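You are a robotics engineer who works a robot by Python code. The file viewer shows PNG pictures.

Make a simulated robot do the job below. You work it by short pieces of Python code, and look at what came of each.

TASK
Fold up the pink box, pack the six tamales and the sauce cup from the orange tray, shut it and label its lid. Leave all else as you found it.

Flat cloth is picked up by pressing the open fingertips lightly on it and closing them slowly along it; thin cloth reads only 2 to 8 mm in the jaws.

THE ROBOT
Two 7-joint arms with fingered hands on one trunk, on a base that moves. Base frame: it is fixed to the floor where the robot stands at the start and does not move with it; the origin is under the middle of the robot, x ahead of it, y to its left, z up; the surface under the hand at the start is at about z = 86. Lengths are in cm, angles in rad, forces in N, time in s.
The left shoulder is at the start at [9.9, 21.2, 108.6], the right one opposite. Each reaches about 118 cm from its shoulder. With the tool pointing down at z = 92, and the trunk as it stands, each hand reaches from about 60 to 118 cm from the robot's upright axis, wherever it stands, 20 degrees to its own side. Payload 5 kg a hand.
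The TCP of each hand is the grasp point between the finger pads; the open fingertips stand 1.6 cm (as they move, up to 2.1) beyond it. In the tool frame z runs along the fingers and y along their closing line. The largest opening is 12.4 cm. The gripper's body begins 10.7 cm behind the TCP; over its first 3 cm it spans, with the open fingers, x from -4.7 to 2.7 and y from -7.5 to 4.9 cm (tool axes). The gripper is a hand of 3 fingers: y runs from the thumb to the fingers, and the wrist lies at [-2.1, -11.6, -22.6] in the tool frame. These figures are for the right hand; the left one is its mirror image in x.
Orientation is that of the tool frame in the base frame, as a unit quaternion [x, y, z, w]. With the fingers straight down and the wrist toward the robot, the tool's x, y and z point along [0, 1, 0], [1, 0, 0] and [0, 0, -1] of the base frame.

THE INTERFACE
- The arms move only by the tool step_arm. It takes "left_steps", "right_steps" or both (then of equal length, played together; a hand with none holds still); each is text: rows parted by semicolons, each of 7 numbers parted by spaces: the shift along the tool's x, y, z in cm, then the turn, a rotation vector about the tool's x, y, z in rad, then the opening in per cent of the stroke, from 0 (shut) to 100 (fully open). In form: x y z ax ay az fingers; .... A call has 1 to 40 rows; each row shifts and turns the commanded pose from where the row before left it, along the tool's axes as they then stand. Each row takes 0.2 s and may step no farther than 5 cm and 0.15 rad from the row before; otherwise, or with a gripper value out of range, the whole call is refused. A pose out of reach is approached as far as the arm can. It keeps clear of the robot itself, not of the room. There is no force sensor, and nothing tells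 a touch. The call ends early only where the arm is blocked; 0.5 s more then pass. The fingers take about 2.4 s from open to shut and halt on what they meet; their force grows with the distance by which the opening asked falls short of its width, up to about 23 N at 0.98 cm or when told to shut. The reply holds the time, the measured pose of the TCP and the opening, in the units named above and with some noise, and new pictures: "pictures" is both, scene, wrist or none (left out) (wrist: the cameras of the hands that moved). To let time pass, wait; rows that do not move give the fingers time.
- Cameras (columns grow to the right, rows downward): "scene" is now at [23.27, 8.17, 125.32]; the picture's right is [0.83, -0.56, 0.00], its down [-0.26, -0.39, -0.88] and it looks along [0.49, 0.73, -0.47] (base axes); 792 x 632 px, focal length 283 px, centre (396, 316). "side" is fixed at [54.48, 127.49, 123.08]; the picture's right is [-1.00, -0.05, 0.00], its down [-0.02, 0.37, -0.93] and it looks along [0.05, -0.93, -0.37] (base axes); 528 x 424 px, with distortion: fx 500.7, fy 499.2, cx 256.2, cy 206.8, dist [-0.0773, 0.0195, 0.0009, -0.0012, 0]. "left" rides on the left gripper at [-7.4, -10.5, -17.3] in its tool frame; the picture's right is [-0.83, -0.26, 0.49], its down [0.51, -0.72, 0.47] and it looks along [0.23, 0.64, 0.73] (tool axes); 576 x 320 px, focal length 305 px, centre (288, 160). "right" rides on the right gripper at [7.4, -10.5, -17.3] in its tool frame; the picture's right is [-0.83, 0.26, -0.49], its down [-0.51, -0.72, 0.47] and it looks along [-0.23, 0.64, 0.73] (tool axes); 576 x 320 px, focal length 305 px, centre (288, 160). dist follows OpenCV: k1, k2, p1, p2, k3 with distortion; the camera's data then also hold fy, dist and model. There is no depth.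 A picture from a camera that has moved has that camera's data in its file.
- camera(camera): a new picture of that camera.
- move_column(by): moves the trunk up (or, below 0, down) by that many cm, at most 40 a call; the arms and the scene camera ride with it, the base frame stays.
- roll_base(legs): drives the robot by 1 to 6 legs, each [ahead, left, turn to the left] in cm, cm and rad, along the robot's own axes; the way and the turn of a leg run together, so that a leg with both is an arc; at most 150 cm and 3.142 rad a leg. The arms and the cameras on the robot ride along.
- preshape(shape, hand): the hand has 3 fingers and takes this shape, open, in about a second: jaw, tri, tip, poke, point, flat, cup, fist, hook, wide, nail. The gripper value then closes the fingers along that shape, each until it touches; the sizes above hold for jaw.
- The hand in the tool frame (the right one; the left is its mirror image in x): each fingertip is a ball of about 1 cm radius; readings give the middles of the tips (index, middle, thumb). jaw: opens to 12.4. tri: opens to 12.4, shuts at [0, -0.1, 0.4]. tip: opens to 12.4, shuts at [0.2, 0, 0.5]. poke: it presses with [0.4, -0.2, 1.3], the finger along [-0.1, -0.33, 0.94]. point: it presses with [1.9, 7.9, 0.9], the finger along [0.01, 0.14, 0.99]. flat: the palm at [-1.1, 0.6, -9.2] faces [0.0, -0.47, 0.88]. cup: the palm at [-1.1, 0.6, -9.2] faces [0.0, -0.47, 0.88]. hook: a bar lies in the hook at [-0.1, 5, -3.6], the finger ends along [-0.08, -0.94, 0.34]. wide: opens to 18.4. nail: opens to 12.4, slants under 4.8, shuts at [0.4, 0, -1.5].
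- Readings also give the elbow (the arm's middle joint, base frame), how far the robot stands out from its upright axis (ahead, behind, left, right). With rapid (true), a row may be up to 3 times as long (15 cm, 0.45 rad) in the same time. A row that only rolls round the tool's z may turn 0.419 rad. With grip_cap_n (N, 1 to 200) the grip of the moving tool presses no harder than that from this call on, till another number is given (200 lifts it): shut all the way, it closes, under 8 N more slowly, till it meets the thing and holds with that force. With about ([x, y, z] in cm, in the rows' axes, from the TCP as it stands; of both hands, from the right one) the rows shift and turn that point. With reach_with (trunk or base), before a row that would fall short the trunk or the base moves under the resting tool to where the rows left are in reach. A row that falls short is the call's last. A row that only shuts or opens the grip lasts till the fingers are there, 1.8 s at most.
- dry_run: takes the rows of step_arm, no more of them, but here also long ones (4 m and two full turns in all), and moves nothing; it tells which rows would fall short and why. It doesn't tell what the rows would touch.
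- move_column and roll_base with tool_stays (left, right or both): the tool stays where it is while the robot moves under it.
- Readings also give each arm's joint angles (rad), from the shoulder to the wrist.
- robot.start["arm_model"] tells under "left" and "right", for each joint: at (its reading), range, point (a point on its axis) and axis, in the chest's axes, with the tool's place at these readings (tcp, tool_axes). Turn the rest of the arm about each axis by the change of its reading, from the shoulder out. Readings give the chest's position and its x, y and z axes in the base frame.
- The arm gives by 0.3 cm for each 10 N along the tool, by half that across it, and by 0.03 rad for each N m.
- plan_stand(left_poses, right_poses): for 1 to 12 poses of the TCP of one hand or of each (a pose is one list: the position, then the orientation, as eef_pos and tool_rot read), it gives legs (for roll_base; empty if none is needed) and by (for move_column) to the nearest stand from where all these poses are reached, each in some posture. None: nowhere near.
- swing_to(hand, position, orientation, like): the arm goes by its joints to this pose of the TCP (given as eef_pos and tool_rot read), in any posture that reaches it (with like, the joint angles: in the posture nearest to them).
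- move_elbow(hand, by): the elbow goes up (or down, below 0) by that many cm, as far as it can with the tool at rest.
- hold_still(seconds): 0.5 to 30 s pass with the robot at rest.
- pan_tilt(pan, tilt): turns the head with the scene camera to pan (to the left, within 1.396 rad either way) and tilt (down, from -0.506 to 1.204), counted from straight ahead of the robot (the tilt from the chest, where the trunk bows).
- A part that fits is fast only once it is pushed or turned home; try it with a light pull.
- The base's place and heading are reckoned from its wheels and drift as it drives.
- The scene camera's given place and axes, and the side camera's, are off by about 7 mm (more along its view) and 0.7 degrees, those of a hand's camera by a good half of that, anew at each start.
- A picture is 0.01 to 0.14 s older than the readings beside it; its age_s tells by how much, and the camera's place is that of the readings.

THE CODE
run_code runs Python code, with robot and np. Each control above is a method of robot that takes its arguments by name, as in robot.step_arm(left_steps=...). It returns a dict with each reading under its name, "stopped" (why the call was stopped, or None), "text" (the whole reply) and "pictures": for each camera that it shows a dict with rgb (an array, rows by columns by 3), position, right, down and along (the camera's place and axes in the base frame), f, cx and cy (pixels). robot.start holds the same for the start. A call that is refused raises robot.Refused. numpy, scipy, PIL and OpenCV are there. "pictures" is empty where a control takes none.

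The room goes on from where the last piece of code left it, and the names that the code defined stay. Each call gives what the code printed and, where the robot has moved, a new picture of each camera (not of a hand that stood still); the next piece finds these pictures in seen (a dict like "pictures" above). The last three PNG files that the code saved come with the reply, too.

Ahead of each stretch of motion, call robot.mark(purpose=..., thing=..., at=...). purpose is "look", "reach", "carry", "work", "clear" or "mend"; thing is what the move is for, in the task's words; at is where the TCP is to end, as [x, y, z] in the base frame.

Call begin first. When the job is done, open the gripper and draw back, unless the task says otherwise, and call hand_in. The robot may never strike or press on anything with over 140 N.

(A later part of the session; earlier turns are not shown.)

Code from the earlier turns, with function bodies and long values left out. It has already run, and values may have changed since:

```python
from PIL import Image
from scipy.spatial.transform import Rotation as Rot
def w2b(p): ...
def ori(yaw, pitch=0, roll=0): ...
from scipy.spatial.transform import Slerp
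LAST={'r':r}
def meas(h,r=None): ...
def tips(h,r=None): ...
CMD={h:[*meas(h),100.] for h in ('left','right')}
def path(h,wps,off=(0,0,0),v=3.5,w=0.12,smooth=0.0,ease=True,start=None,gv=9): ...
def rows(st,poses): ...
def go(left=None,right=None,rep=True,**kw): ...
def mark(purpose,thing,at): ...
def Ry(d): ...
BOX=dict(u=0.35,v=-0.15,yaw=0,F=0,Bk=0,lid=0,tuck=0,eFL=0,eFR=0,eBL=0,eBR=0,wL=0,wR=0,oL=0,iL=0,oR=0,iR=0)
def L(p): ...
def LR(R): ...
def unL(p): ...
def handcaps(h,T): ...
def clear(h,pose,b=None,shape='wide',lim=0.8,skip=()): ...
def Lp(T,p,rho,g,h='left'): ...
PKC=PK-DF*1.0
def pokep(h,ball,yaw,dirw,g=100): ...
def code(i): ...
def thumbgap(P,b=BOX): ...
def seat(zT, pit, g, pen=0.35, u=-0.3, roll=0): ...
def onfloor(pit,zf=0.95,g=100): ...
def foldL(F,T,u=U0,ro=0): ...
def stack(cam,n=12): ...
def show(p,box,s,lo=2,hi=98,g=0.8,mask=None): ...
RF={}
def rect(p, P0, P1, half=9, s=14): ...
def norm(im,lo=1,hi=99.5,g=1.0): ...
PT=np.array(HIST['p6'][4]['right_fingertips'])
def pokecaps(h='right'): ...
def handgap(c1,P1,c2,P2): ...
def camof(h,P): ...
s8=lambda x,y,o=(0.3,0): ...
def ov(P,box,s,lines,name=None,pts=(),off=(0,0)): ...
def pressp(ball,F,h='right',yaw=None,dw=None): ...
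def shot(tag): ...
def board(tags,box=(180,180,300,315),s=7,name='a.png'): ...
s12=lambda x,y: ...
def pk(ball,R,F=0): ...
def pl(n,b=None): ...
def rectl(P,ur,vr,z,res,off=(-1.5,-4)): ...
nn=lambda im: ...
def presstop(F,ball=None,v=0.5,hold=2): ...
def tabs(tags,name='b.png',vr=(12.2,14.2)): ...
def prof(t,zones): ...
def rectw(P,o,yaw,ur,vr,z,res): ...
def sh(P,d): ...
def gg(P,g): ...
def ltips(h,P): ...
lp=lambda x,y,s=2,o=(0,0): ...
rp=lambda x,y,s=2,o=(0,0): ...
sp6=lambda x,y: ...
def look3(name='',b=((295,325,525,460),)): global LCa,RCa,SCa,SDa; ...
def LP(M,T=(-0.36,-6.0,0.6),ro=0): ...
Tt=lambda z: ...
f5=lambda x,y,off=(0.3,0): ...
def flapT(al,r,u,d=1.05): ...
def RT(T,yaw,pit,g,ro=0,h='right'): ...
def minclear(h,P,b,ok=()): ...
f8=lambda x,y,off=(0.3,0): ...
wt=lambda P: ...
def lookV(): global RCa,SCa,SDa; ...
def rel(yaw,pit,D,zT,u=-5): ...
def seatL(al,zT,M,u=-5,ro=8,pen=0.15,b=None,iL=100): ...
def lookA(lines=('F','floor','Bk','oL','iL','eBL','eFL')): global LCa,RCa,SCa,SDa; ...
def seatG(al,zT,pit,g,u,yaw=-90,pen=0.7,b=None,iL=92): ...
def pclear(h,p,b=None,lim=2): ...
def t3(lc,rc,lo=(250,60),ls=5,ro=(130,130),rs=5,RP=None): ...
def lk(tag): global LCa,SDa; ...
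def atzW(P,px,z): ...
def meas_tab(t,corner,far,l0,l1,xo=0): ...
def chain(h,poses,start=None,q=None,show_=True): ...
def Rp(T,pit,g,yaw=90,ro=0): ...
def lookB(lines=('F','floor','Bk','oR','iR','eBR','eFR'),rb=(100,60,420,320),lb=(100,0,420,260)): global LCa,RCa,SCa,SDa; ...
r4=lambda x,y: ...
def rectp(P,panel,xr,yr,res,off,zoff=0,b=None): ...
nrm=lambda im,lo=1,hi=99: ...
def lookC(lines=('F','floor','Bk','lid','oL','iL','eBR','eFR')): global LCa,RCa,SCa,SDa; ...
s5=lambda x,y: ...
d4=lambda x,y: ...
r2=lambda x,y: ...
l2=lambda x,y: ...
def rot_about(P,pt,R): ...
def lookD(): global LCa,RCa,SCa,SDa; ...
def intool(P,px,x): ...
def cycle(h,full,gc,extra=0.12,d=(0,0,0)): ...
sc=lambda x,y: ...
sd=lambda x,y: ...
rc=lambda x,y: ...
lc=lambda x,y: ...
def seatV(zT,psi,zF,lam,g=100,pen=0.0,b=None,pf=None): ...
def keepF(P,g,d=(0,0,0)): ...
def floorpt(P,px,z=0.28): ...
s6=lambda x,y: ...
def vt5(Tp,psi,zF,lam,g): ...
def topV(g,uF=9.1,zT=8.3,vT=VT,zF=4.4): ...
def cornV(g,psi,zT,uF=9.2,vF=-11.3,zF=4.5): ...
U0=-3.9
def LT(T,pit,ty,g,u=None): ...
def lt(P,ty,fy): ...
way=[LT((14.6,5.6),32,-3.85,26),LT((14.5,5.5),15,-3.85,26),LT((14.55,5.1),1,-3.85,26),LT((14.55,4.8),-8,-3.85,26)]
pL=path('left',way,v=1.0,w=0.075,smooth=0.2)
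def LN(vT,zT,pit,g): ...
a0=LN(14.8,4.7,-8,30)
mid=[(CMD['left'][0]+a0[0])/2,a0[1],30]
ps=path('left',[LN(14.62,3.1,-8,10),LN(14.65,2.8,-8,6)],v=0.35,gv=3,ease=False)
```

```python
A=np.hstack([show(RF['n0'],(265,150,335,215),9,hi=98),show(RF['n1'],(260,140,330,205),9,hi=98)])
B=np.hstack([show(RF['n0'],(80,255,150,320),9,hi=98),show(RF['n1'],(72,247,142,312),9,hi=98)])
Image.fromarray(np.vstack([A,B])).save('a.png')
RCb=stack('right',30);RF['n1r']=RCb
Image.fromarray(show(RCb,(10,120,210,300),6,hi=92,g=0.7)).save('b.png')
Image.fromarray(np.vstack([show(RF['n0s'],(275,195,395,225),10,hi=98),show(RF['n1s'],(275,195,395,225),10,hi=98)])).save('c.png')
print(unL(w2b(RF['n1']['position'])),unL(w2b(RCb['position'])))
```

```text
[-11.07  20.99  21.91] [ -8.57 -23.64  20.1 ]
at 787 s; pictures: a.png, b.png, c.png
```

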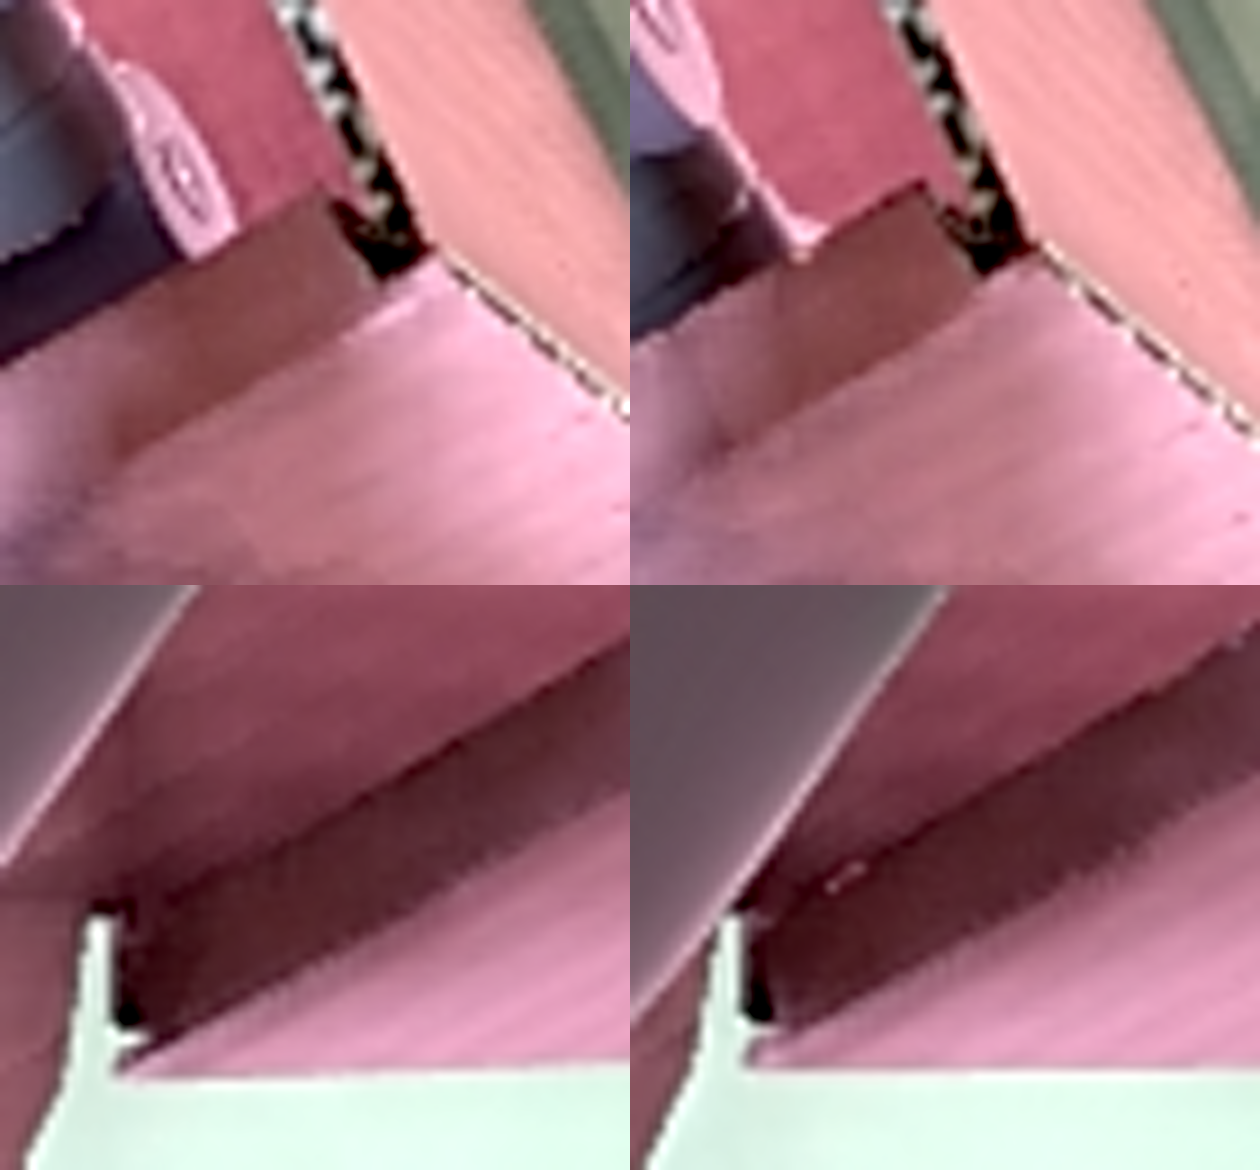

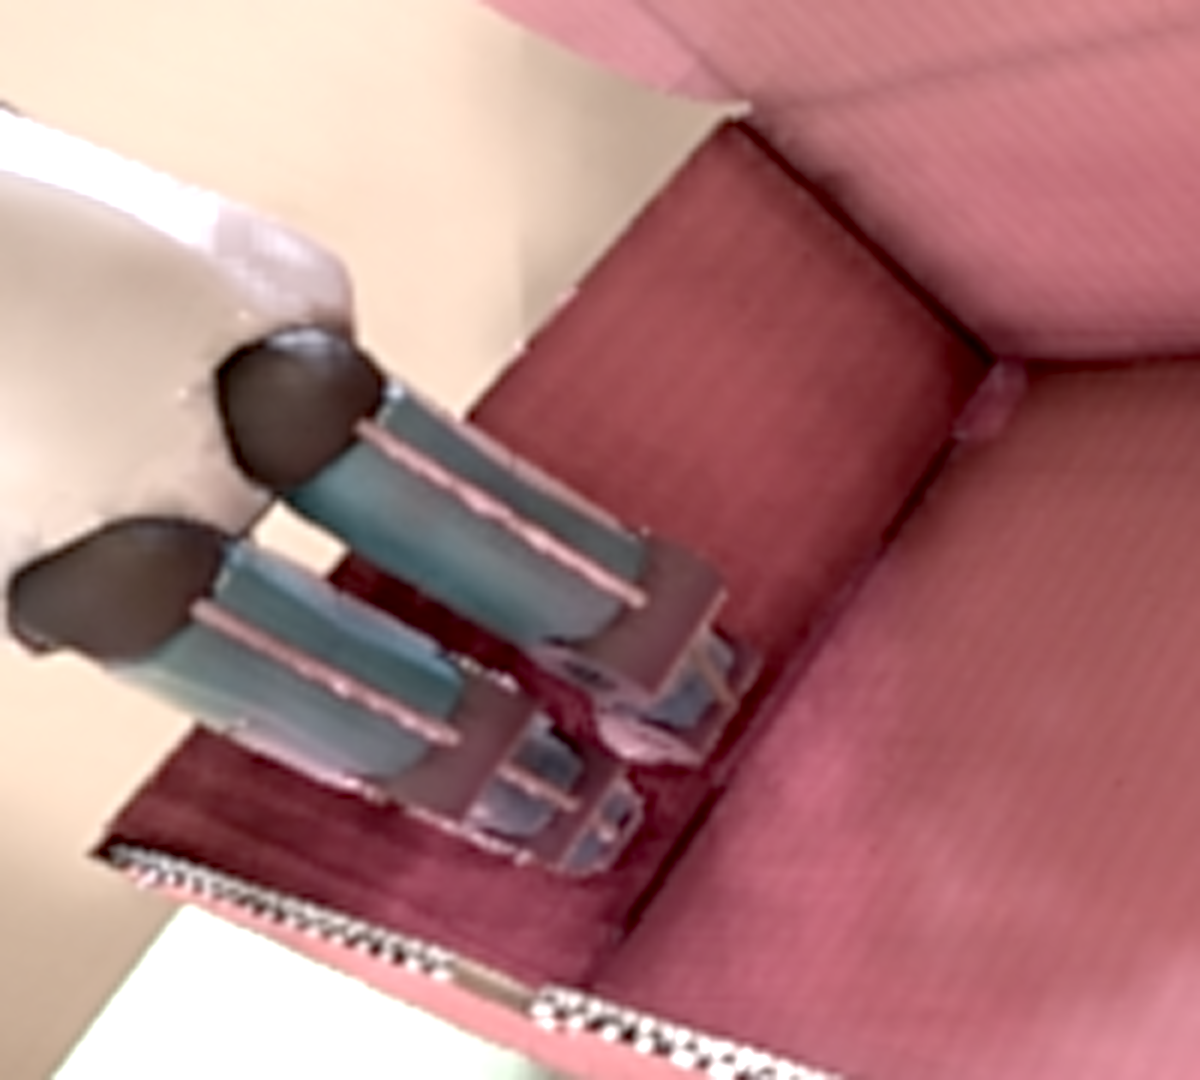

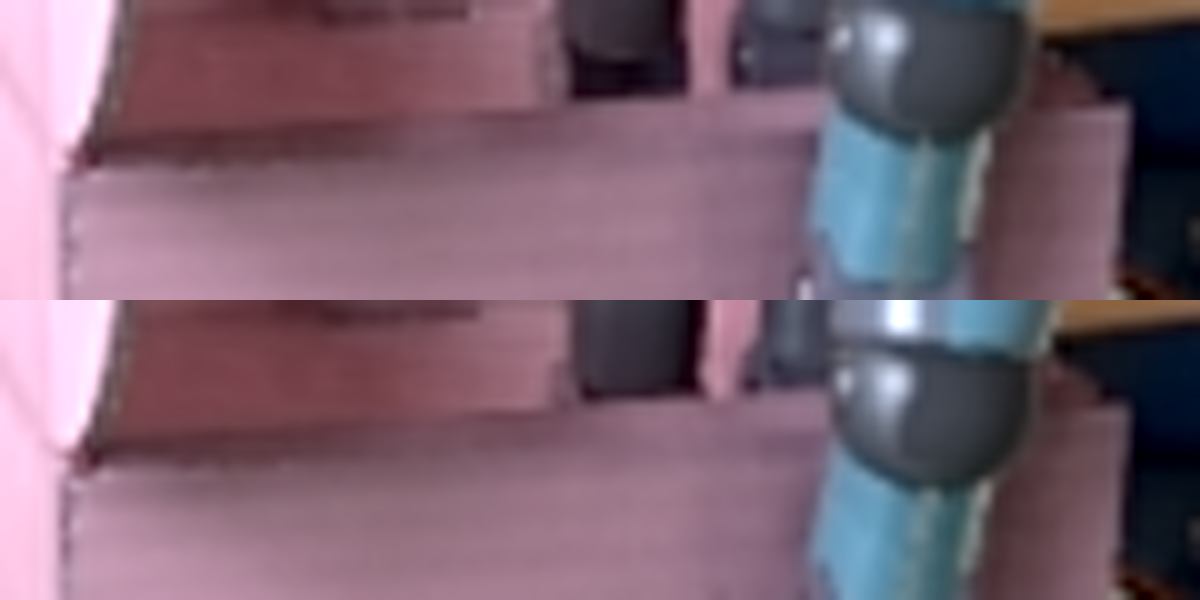

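```python
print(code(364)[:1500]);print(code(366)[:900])
BOX.update(F=90,Bk=89.5,iL=180)
cL=handcaps('left',np.array(LAST['r']['left_fingertips']));pc=unL(tips('left').mean(0))
for ro in (0,8,13):
    PLr=rot_about(CMD['left'],pc,Ry(ro));print('L roll',ro,ltips('left',PLr),minclear('left',gg(PLr,6),BOX,ok=('th2','f0-i','f1-i','f0-s','f1-s','f0-e','f1-e','f0-o','f1-o')))
    for u_,d_,yw in ((-6.6,0.5,102),(-7.0,0.6,102),(-6.6,0.5,90)):
        P=pokep('right',(u_,13.15,9.7),yw,(d_,0,-1));print('   ',u_,d_,yw,handgap(pokecaps(),P,cL,PLr))
print(chain('left',[rot_about(CMD['left'],pc,Ry(13))]))
```

```text
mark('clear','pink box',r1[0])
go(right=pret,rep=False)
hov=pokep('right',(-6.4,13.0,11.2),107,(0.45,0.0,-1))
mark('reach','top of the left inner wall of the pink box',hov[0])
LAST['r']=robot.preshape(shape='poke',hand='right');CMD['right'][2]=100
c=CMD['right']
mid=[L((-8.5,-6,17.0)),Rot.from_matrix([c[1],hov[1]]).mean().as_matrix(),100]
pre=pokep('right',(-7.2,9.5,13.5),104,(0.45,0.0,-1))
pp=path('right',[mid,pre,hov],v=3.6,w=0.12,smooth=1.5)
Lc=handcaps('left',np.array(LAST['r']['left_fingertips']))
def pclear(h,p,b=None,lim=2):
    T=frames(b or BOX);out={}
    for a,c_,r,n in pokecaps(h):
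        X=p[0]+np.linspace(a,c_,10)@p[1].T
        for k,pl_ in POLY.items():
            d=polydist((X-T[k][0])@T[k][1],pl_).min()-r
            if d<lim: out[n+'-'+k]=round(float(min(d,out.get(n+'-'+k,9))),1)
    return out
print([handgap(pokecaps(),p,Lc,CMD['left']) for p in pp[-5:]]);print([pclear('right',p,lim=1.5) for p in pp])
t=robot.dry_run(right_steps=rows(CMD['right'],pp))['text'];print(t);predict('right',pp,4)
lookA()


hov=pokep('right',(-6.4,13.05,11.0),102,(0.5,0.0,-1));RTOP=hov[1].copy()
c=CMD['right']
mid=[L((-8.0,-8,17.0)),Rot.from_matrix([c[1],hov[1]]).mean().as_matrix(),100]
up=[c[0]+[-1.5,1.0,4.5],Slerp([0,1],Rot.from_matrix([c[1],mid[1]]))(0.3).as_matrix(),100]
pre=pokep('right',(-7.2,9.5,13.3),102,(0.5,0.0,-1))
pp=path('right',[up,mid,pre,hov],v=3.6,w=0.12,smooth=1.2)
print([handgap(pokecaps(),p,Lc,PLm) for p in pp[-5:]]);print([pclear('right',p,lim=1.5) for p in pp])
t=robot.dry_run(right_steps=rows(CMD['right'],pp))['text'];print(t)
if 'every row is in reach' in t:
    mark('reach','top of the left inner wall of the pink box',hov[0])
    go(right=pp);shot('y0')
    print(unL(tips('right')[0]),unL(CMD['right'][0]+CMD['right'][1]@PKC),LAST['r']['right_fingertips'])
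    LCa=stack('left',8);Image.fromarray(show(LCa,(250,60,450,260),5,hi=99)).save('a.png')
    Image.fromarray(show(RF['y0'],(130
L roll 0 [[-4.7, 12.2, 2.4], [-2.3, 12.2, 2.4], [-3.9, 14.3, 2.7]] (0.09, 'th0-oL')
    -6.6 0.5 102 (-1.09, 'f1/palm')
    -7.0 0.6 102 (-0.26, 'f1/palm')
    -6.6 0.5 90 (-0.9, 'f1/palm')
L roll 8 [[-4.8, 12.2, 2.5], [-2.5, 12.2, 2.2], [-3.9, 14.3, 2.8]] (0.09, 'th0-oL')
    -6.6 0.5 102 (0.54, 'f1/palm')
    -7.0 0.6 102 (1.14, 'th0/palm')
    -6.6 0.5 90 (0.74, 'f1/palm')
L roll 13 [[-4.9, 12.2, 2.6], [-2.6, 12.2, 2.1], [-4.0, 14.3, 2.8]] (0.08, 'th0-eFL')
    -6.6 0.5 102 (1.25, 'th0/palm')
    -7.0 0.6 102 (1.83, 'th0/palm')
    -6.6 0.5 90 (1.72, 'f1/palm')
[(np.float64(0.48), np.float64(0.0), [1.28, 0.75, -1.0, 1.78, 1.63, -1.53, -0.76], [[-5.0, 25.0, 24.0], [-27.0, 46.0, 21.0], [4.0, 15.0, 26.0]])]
at 787 s; pictures: none, as the robot has not moved
```

```python
P0=CMD['right']
r0=gg(sh(P0,(0,-0.1,0)),97);r1=gg(sh(P0,(0,-1.6,0.2)),100);r2=gg(sh(P0,(-1.5,-5.0,2.5)),100);r3=gg(sh(P0,(-6.0,-5.0,9.0)),100)
pR=[r0]+path('right',[r1,r2,r3],v=2.2,start=r0,smooth=0.6)
bb=dict(BOX,F=84,Bk=84,eFR=76,eBR=62)
print([min(list(clear('right',q,bb,lim=4).items())+[('',4)],key=lambda x:x[1]) for q in pR])
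mark('clear','front and back walls of the pink box',r3[0])
go(right=pR)
lookD()
RF['n2']=stack('left',16);RF['n2']['r']=LAST['r']
A=np.hstack([show(RF['n1'],(260,140,330,205),9,hi=98),show(RF['n2'],(260,140,330,205),9,hi=98)])
B=np.hstack([show(RF['n1'],(72,247,142,312),9,hi=98),show(RF['n2'],(72,247,142,312),9,hi=98)])
Image.fromarray(np.vstack([A,B])).save('d.png')
```

```text
[('th2-eFR', -0.51), ('f0-Bk', 0.2), ('f0-Bk', 0.09), ('f0-eBR', 0.47), ('f0-wR', 0.37), ('f0-wR', 0.25), ('f0-wR', 1.09), ('f0-wR', 2.35), ('f1-wR', 3.05), ('f1-wR', 3.43)]
right tcp [ -9.63 -21.54  13.63] err [ 0.23 -0.25  0.05] rot err [ 0.08 -0.03 -0.18] w 18.35 elbow [-48. -74.  40.] q [ 1.78  1.44 -1.89  2.34  0.31 -0.18  2.18]
   tips [[0.51, -23.12, 15.06], [0.37, -24.24, 12.95], [-19.92, -22.88, 15.01]]
L [[-4.65, 12.64, 3.0], [-2.38, 12.4, 3.08], [-3.87, 14.95, 3.31]] R [[4.71, -16.78, 15.06], [4.71, -17.91, 12.95], [-15.57, -19.23, 15.01]] 0.89 18.35
[[-0.74, 0.56, 0.31], [1.53, 0.79, 0.19], [0.05, -1.77, 0.31]] [[0.91, 10.14, -1.92], [-1.48, 10.11, -1.8], [0.0, -10.27, -2.03]]
at 790 s; pictures: scene, right, side, b.png, c.png, d.png
```

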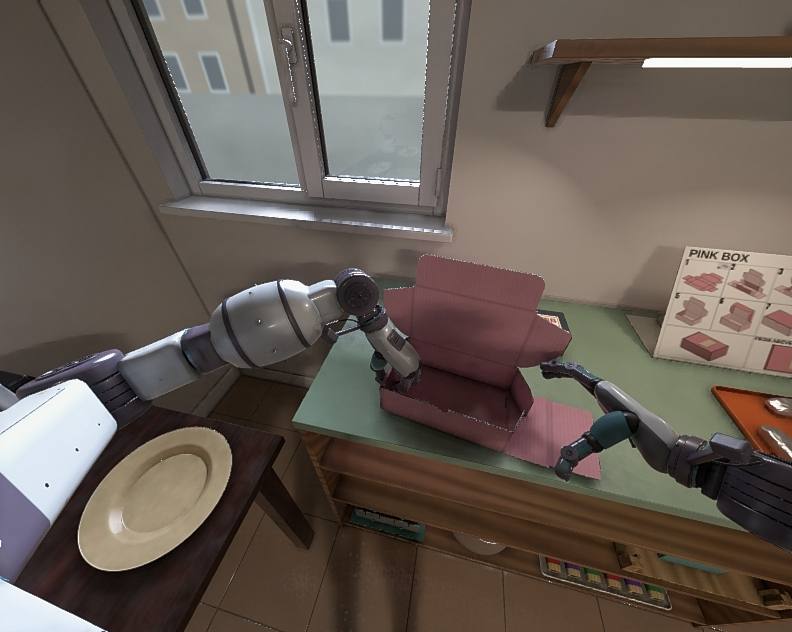

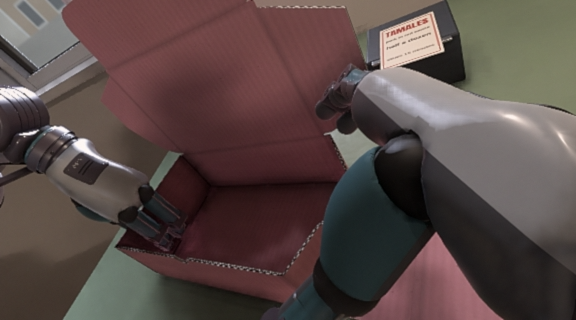

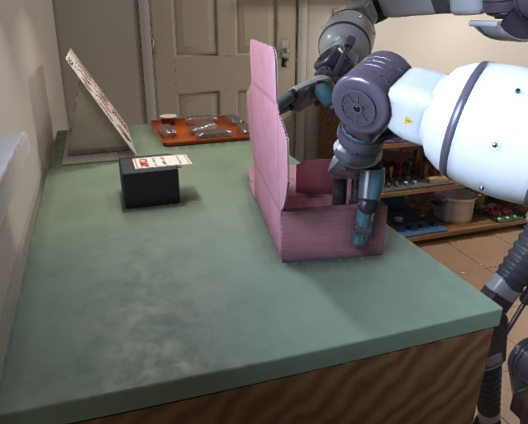

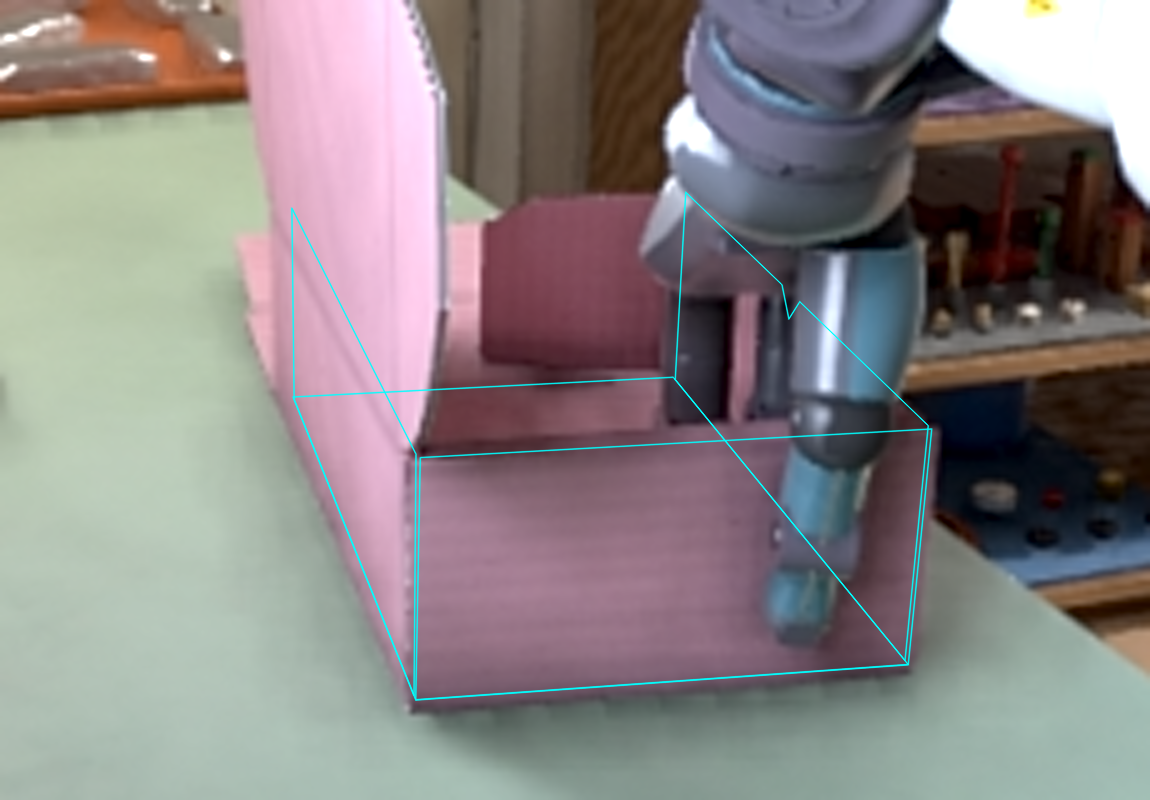

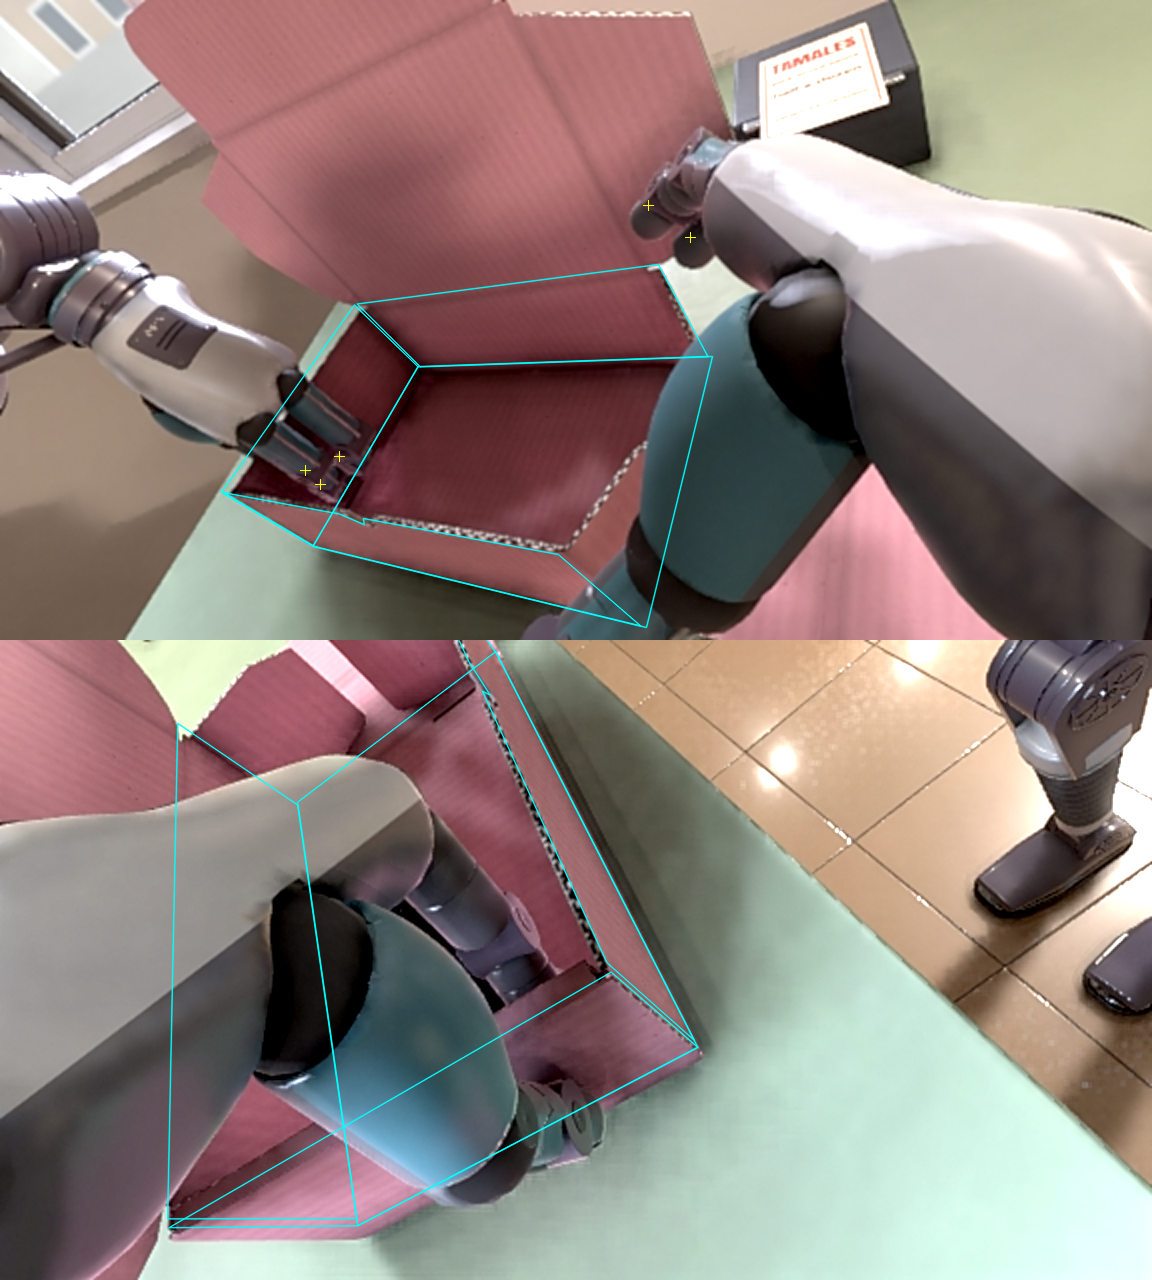

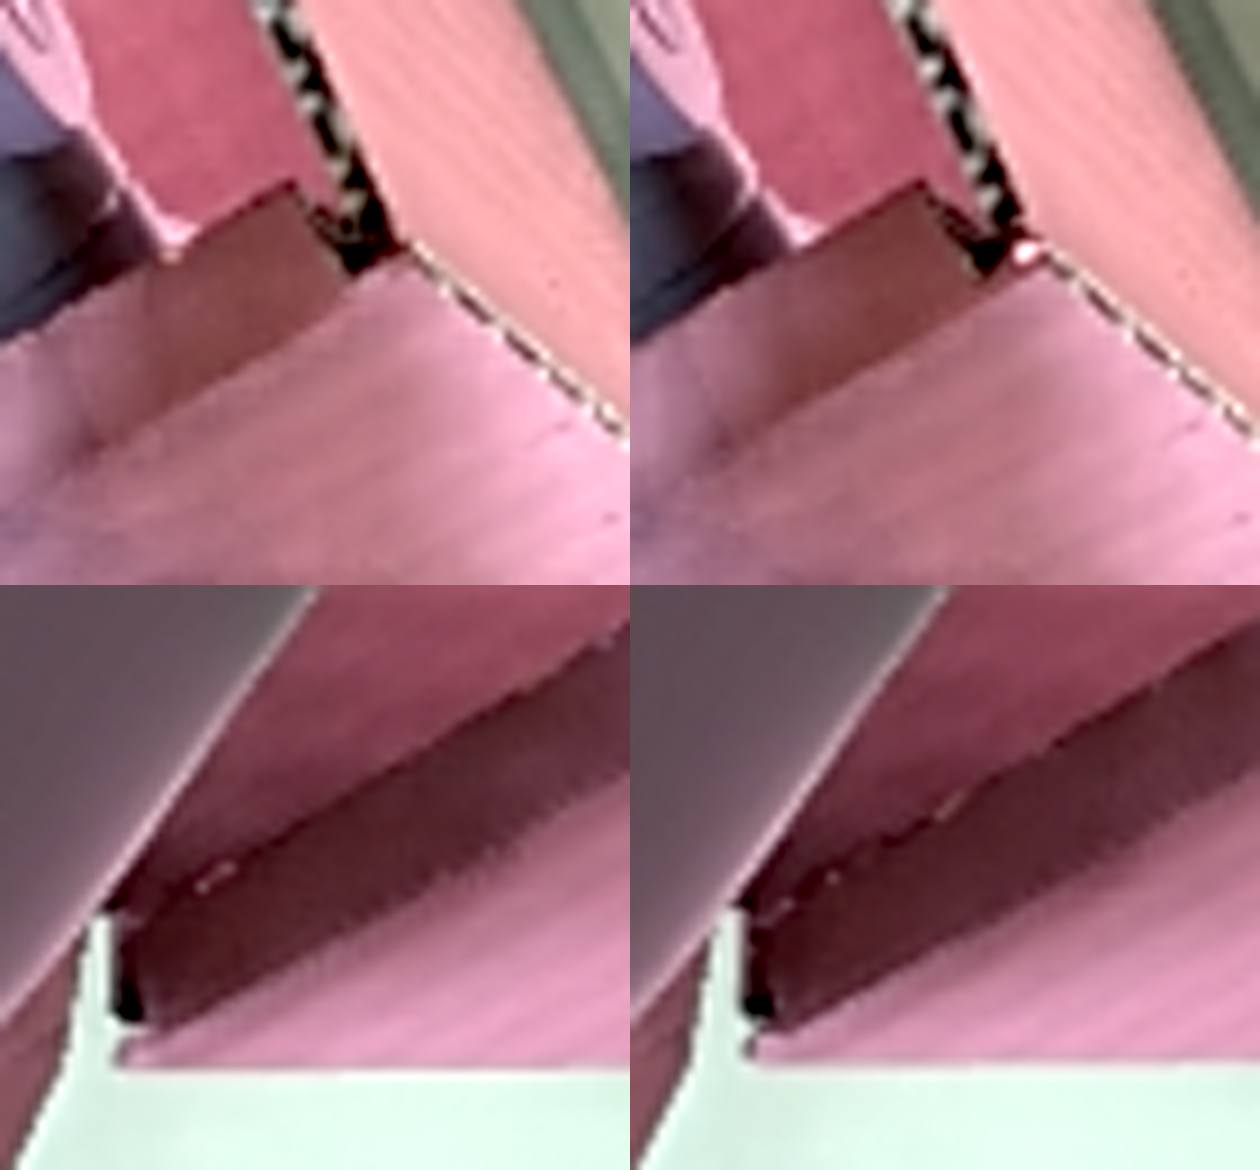

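```python
cL=handcaps('left',np.array(LAST['r']['left_fingertips']));pc=unL(tips('left').mean(0))
for ro in (0,6):
  PLr=rot_about(CMD['left'],pc,Ry(ro))
  for d_ in ((0.5,0,-1),(0.62,0,-1),(0.5,-0.12,-1),(0.5,0.12,-1)):
    print(ro,d_,[handgap(pokecaps(),pokep('right',(-6.9,13.15,9.7),yw,d_),cL,PLr)[0] for yw in (45,60,75,90,102,115)])
for yw in (60,75,90): print(yw,chain('right',[pokep('right',(-7,0,16),yw,(0.55,0,-1)),pokep('right',(-6.9,13.15,9.7),yw,(0.55,0,-1))])[-1])
```

```text
0 (0.5, 0, -1) [-1.35, -0.99, -0.59, -0.61, -0.8, -1.06]
0 (0.62, 0, -1) [-0.92, -0.61, -0.15, -0.11, -0.28, -0.54]
0 (0.5, -0.12, -1) [-1.15, -0.74, -0.42, -0.49, -0.74, -1.09]
0 (0.5, 0.12, -1) [-1.56, -1.26, -0.77, -0.72, -0.86, -1.11]
6 (0.5, 0, -1) [-0.17, 0.12, 0.61, 0.62, 0.42, -0.38]
6 (0.62, 0, -1) [0.29, 0.56, 1.07, 1.12, 0.85, -0.08]
6 (0.5, -0.12, -1) [0.01, 0.36, 0.79, 0.74, 0.5, -0.27]
6 (0.5, 0.12, -1) [-0.36, -0.06, 0.41, 0.51, 0.33, -0.4]
60 (np.float64(0.05), np.float64(0.0), [1.82, 0.58, -1.97, 2.31, -0.22, -0.97, 1.32], [[-19.0, -22.0, 26.0], [-16.0, -50.0, 35.0], [-22.0, -8.0, 22.0]])
75 (np.float64(0.11), np.float64(0.0), [2.01, 0.58, -2.08, 2.26, -0.11, -0.69, 1.26], [[-16.0, -23.0, 30.0], [-15.0, -50.0, 43.0], [-18.0, -10.0, 25.0]])
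90 (np.float64(0.19), np.float64(0.0), [2.22, 0.49, -2.23, 2.19, -0.09, -0.4, 1.3], [[-13.0, -22.0, 35.0], [-14.0, -47.0, 51.0], [-14.0, -10.0, 27.0]])
at 790 s; pictures: none, as the robot has not moved
```

```python
hov=pokep('right',(-6.7,13.2,11.2),92,(0.57,0.0,-1));RTOP=hov[1].copy()
mark('reach','top of the left inner wall of the pink box',hov[0])
LAST['r']=robot.preshape(shape='poke',hand='right');CMD['right'][2]=100
c=CMD['right']
mid=[L((-8.5,-5,16.0)),Slerp([0,1],Rot.from_matrix([c[1],hov[1]]))(0.6).as_matrix(),100]
pre=pokep('right',(-7.8,9.5,13.3),92,(0.57,0.0,-1))
pp=path('right',[mid,pre,hov],v=3.6,w=0.125,smooth=1.2)
PLr=rot_about(CMD['left'],pc,Ry(7));pL=path('left',[PLr],v=0.3,w=0.02)
print(len(pp),len(pL),[handgap(pokecaps(),p,cL,PLr)[0] for p in pp[-6:]]);print([pclear('right',p,lim=1.5) for p in pp])
t=robot.dry_run(right_steps=rows(CMD['right'],pp))['text'];print(t[:80])
if 'every row is in reach' in t:
    go(right=pp,left=pL);shot('p0')
    print(unL(tips('right')[0]),unL(CMD['right'][0]+CMD['right'][1]@PKC),LAST['r']['right_fingertips'])
    RF['p0l']=stack('left',12);RF['p0s']=stack('side',24)
    Image.fromarray(show(RF['p0l'],(200,60,420,260),5,hi=99)).save('a.png')
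    Image.fromarray(show(RF['p0'],(130,130,380,320),5,hi=96,g=0.8)).save('b.png')
    Image.fromarray(show(RF['p0s'],(270,160,420,270),8,hi=99)).save('c.png')
```

```text
19 9 [4.77, 3.09, 1.51, 0.81, 1.27, 1.11]
[{}, {}, {}, {}, {}, {}, {}, {}, {}, {}, {}, {}, {}, {}, {}, {}, {}, {}, {}]
every row is in reach
right fingertips at the last pose, as now bent (base frame
left tcp [-3.98  7.54  3.25] err [ 0.12 -0.14  0.22] rot err [-0.06 -0.16  0.09] w 0.73 elbow [-28.  47.  22.] q [ 1.27  0.79 -1.    1.85  1.57 -1.45 -0.76]
   tips [[-4.78, 7.11, 2.87], [-2.59, 6.64, 2.85], [-3.71, 9.31, 3.18]]
right tcp [-6.18  7.49 11.59] err [ 0.37 -0.34 -0.09] rot err [-0.   -0.15 -0.39] w 0.0 elbow [-15. -47.  54.] q [ 2.26  0.49 -2.25  2.18 -0.08 -0.37  1.3 ]
   tips [[-6.55, 6.85, 11.03], [-7.41, 5.4, 16.87], [-10.0, 6.83, 14.52]]
p0 R ball [-6.23 12.   11.03] err [ 0.37 -0.34 -0.09] L [[-4.51, 12.49, 2.87], [-2.27, 12.31, 2.85], [-3.74, 14.81, 3.18]] 0.73 Lerr [ 0.12 -0.14  0.22]
[-6.23 12.   11.03] [-6.7 13.2 11.2] [[0.51, -0.76, 0.15], [-1.23, -0.45, -5.66], [2.21, 0.32, -4.32]]
at 796 s; pictures: scene, right, left, side, a.png, b.png, c.png
```

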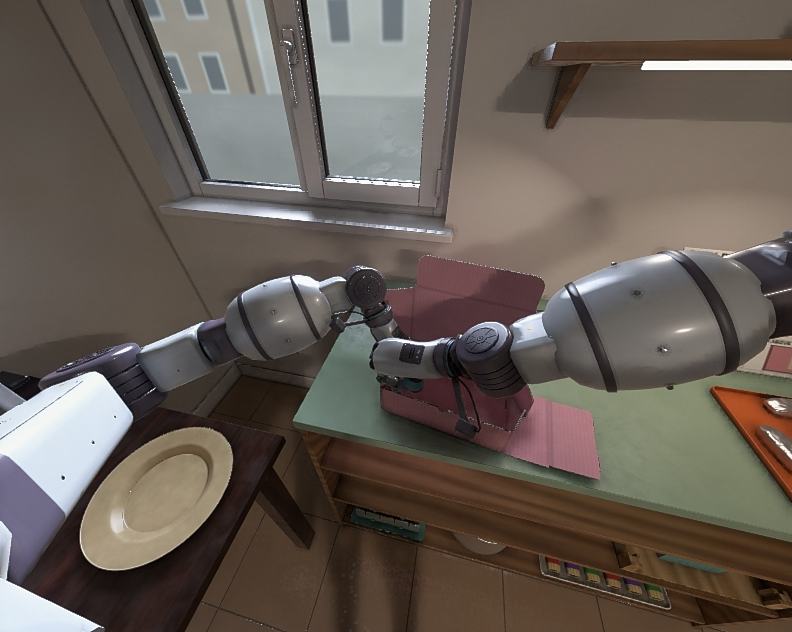

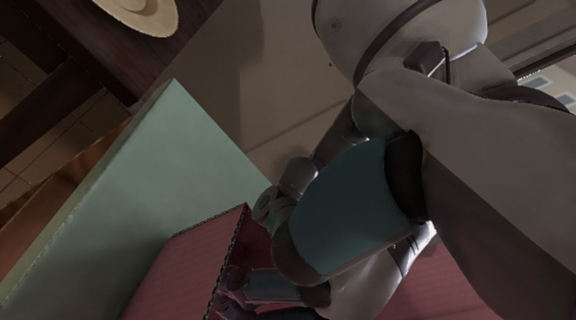

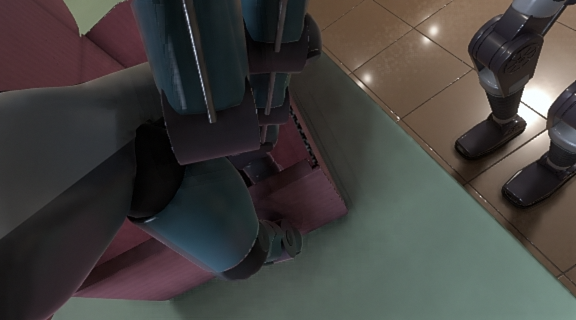

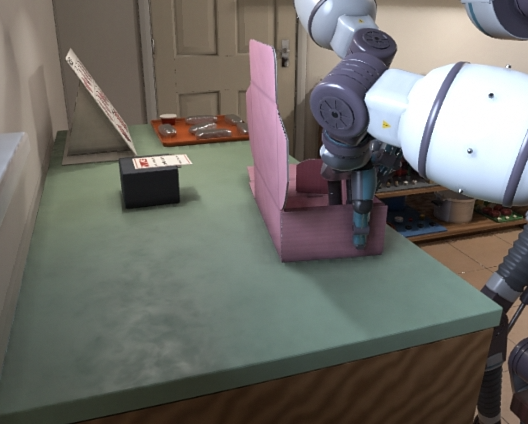

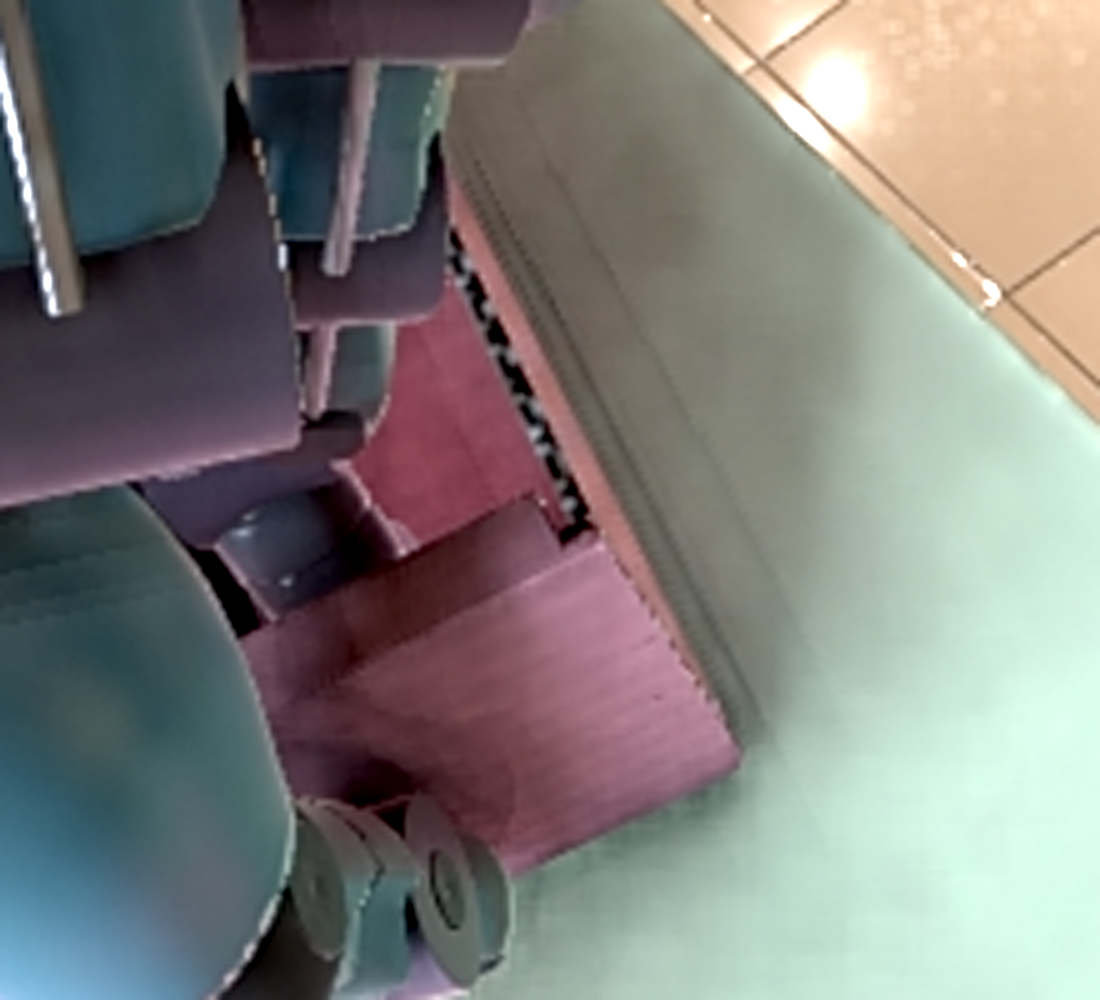

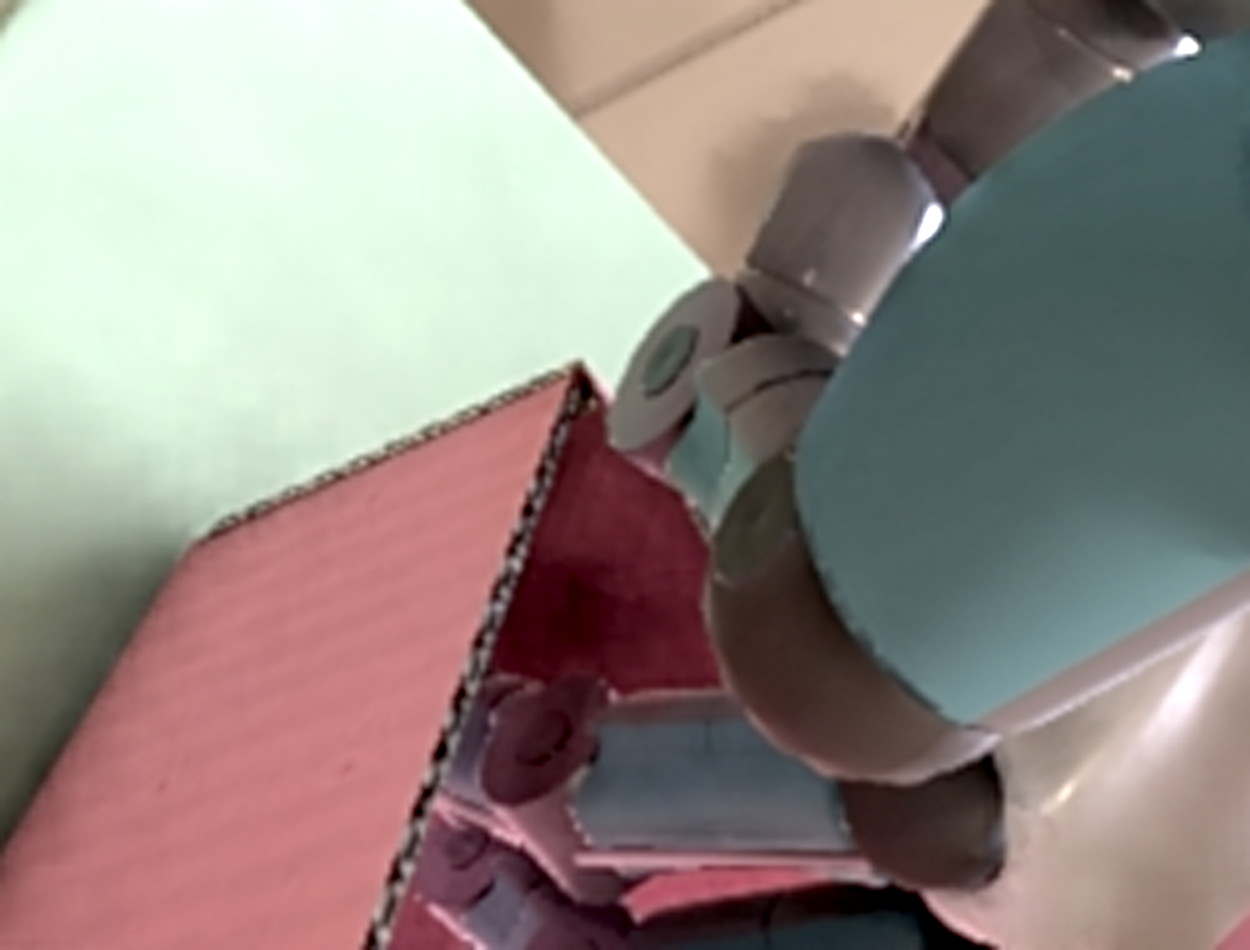

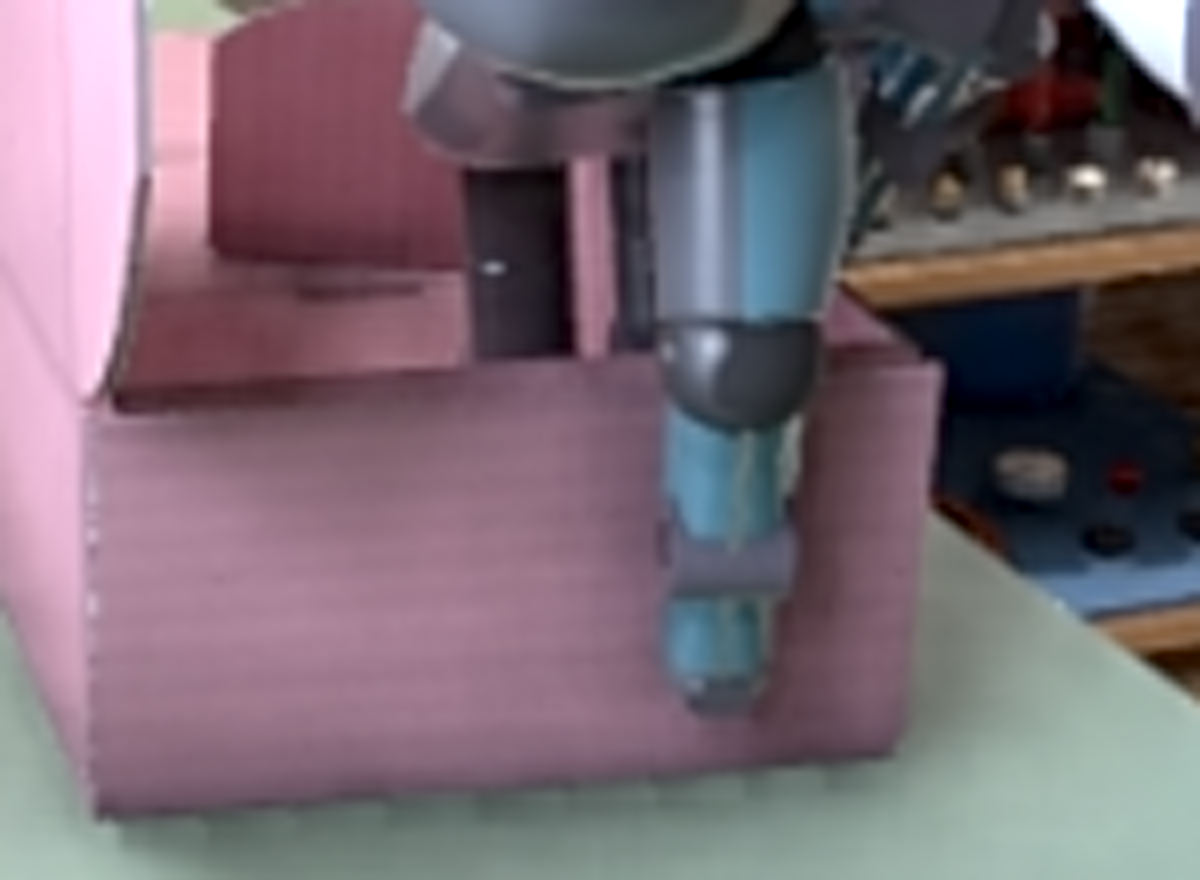

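```python
for t in ('v0','x0','y0','z0','zd','zb75','p0'):
    r=RF[t]['r'];print(t,r['right_fingertips'],r['right_shape'],r['right_gripper_width'])
p,R=meas('right');pl_,Rl=meas('left')
c=pokecaps();print(PT)
for a,b,r_,n in c[:6]: print(n,unL(p+R@a).round(1),unL(p+R@b).round(1))
for a,b,r_,n in handcaps('left',np.array(LAST['r']['left_fingertips'])): print('L',n,unL(pl_+Rl@a).round(1),unL(pl_+Rl@b).round(1),r_)
print(unL(w2b(RF['p0l']['position'])))
S=stack('scene',24);Image.fromarray(show(S,(350,320,450,420),10,hi=99)).save('a.png')
Image.fromarray(show(RF['p0l'],(100,0,400,220),4,hi=99)).save('b.png')
```

```text
v0 [[0.48, 0.05, 0.39], [-1.3, -0.45, -5.65], [0.79, -0.4, -5.02]] poke 0.02
x0 [[0.43, 0.01, 0.48], [-1.3, -0.45, -5.65], [0.76, -0.5, -5.03]] poke 0.02
y0 [[0.58, 0.16, 0.41], [-1.26, -0.4, -5.67], [0.81, -0.53, -5.02]] poke 0.01
z0 [[0.38, 0.11, 0.34], [-1.26, -0.4, -5.67], [0.83, -0.36, -5.02]] poke 0.01
zd [[0.54, -0.02, 0.42], [-1.26, -0.4, -5.67], [0.79, -0.44, -4.92]] poke 0.01
zb75 [[0.43, 0.18, 0.42], [-1.26, -0.4, -5.67], [0.79, -0.44, -4.92]] poke 0.01
p0 [[0.51, -0.76, 0.15], [-1.23, -0.45, -5.66], [2.21, 0.32, -4.32]] poke 0.0
[[ 0.46  0.14  0.4 ]
 [-1.32 -0.41 -5.65]
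 [ 0.95 -0.48 -4.99]]
f0 [-6.2 12.9 11.1] [-8.3 13.  14.8]
f0 [-8.3 13.  14.8] [-10.7  13.8  20.1]
f1 [-8.5 14.  21.1] [-6.3 14.9 16.2]
f1 [-6.3 14.9 16.2] [-6.8 10.5 16.9]
th0 [-9.1  5.8 19.2] [-7.4  6.2 14.6]
th1 [-7.4  6.2 14.6] [-8.6 10.6 15.4]
L f0 [-3.5  7.2 11.4] [-4.1  8.3  5.9] 1.15
L f0 [-4.1  8.3  5.9] [-4.3 10.7  4.2] 1.1
L f0 [-4.3 10.7  4.2] [-4.5 12.5  2.9] 1.0
L f1 [-1.3  7.2 11.1] [-1.9  7.9  5.6] 1.15
L f1 [-1.9  7.9  5.6] [-2.1 10.6  4.2] 1.1
L f1 [-2.1 10.6  4.2] [-2.3 12.3  2.8] 1.0
L th0 [-2.5 15.4 13.6] [-3.1 16.2  8.5] 1.7
L th1 [-3.1 16.2  8.5] [-3.5 15.8  5.1] 1.2
L th2 [-3.5 15.8  5.1] [-3.7 14.8  3.2] 1.0
L palm [-3.6  9.4 13.1] [-2.  15.8 19.7] 1.9
L palm [-0.7  9.4 12.8] [ 0.9 15.8 19.3] 1.9
L wrist [-0.5 15.8 19.5] [ 1.1 21.4 26.8] 3.6
L cam [-8.9 21.  22.6] [-8.8 21.7 23.7] 1.8
[-8.84 20.8  22.82]
at 796 s; pictures: a.png, b.png
```

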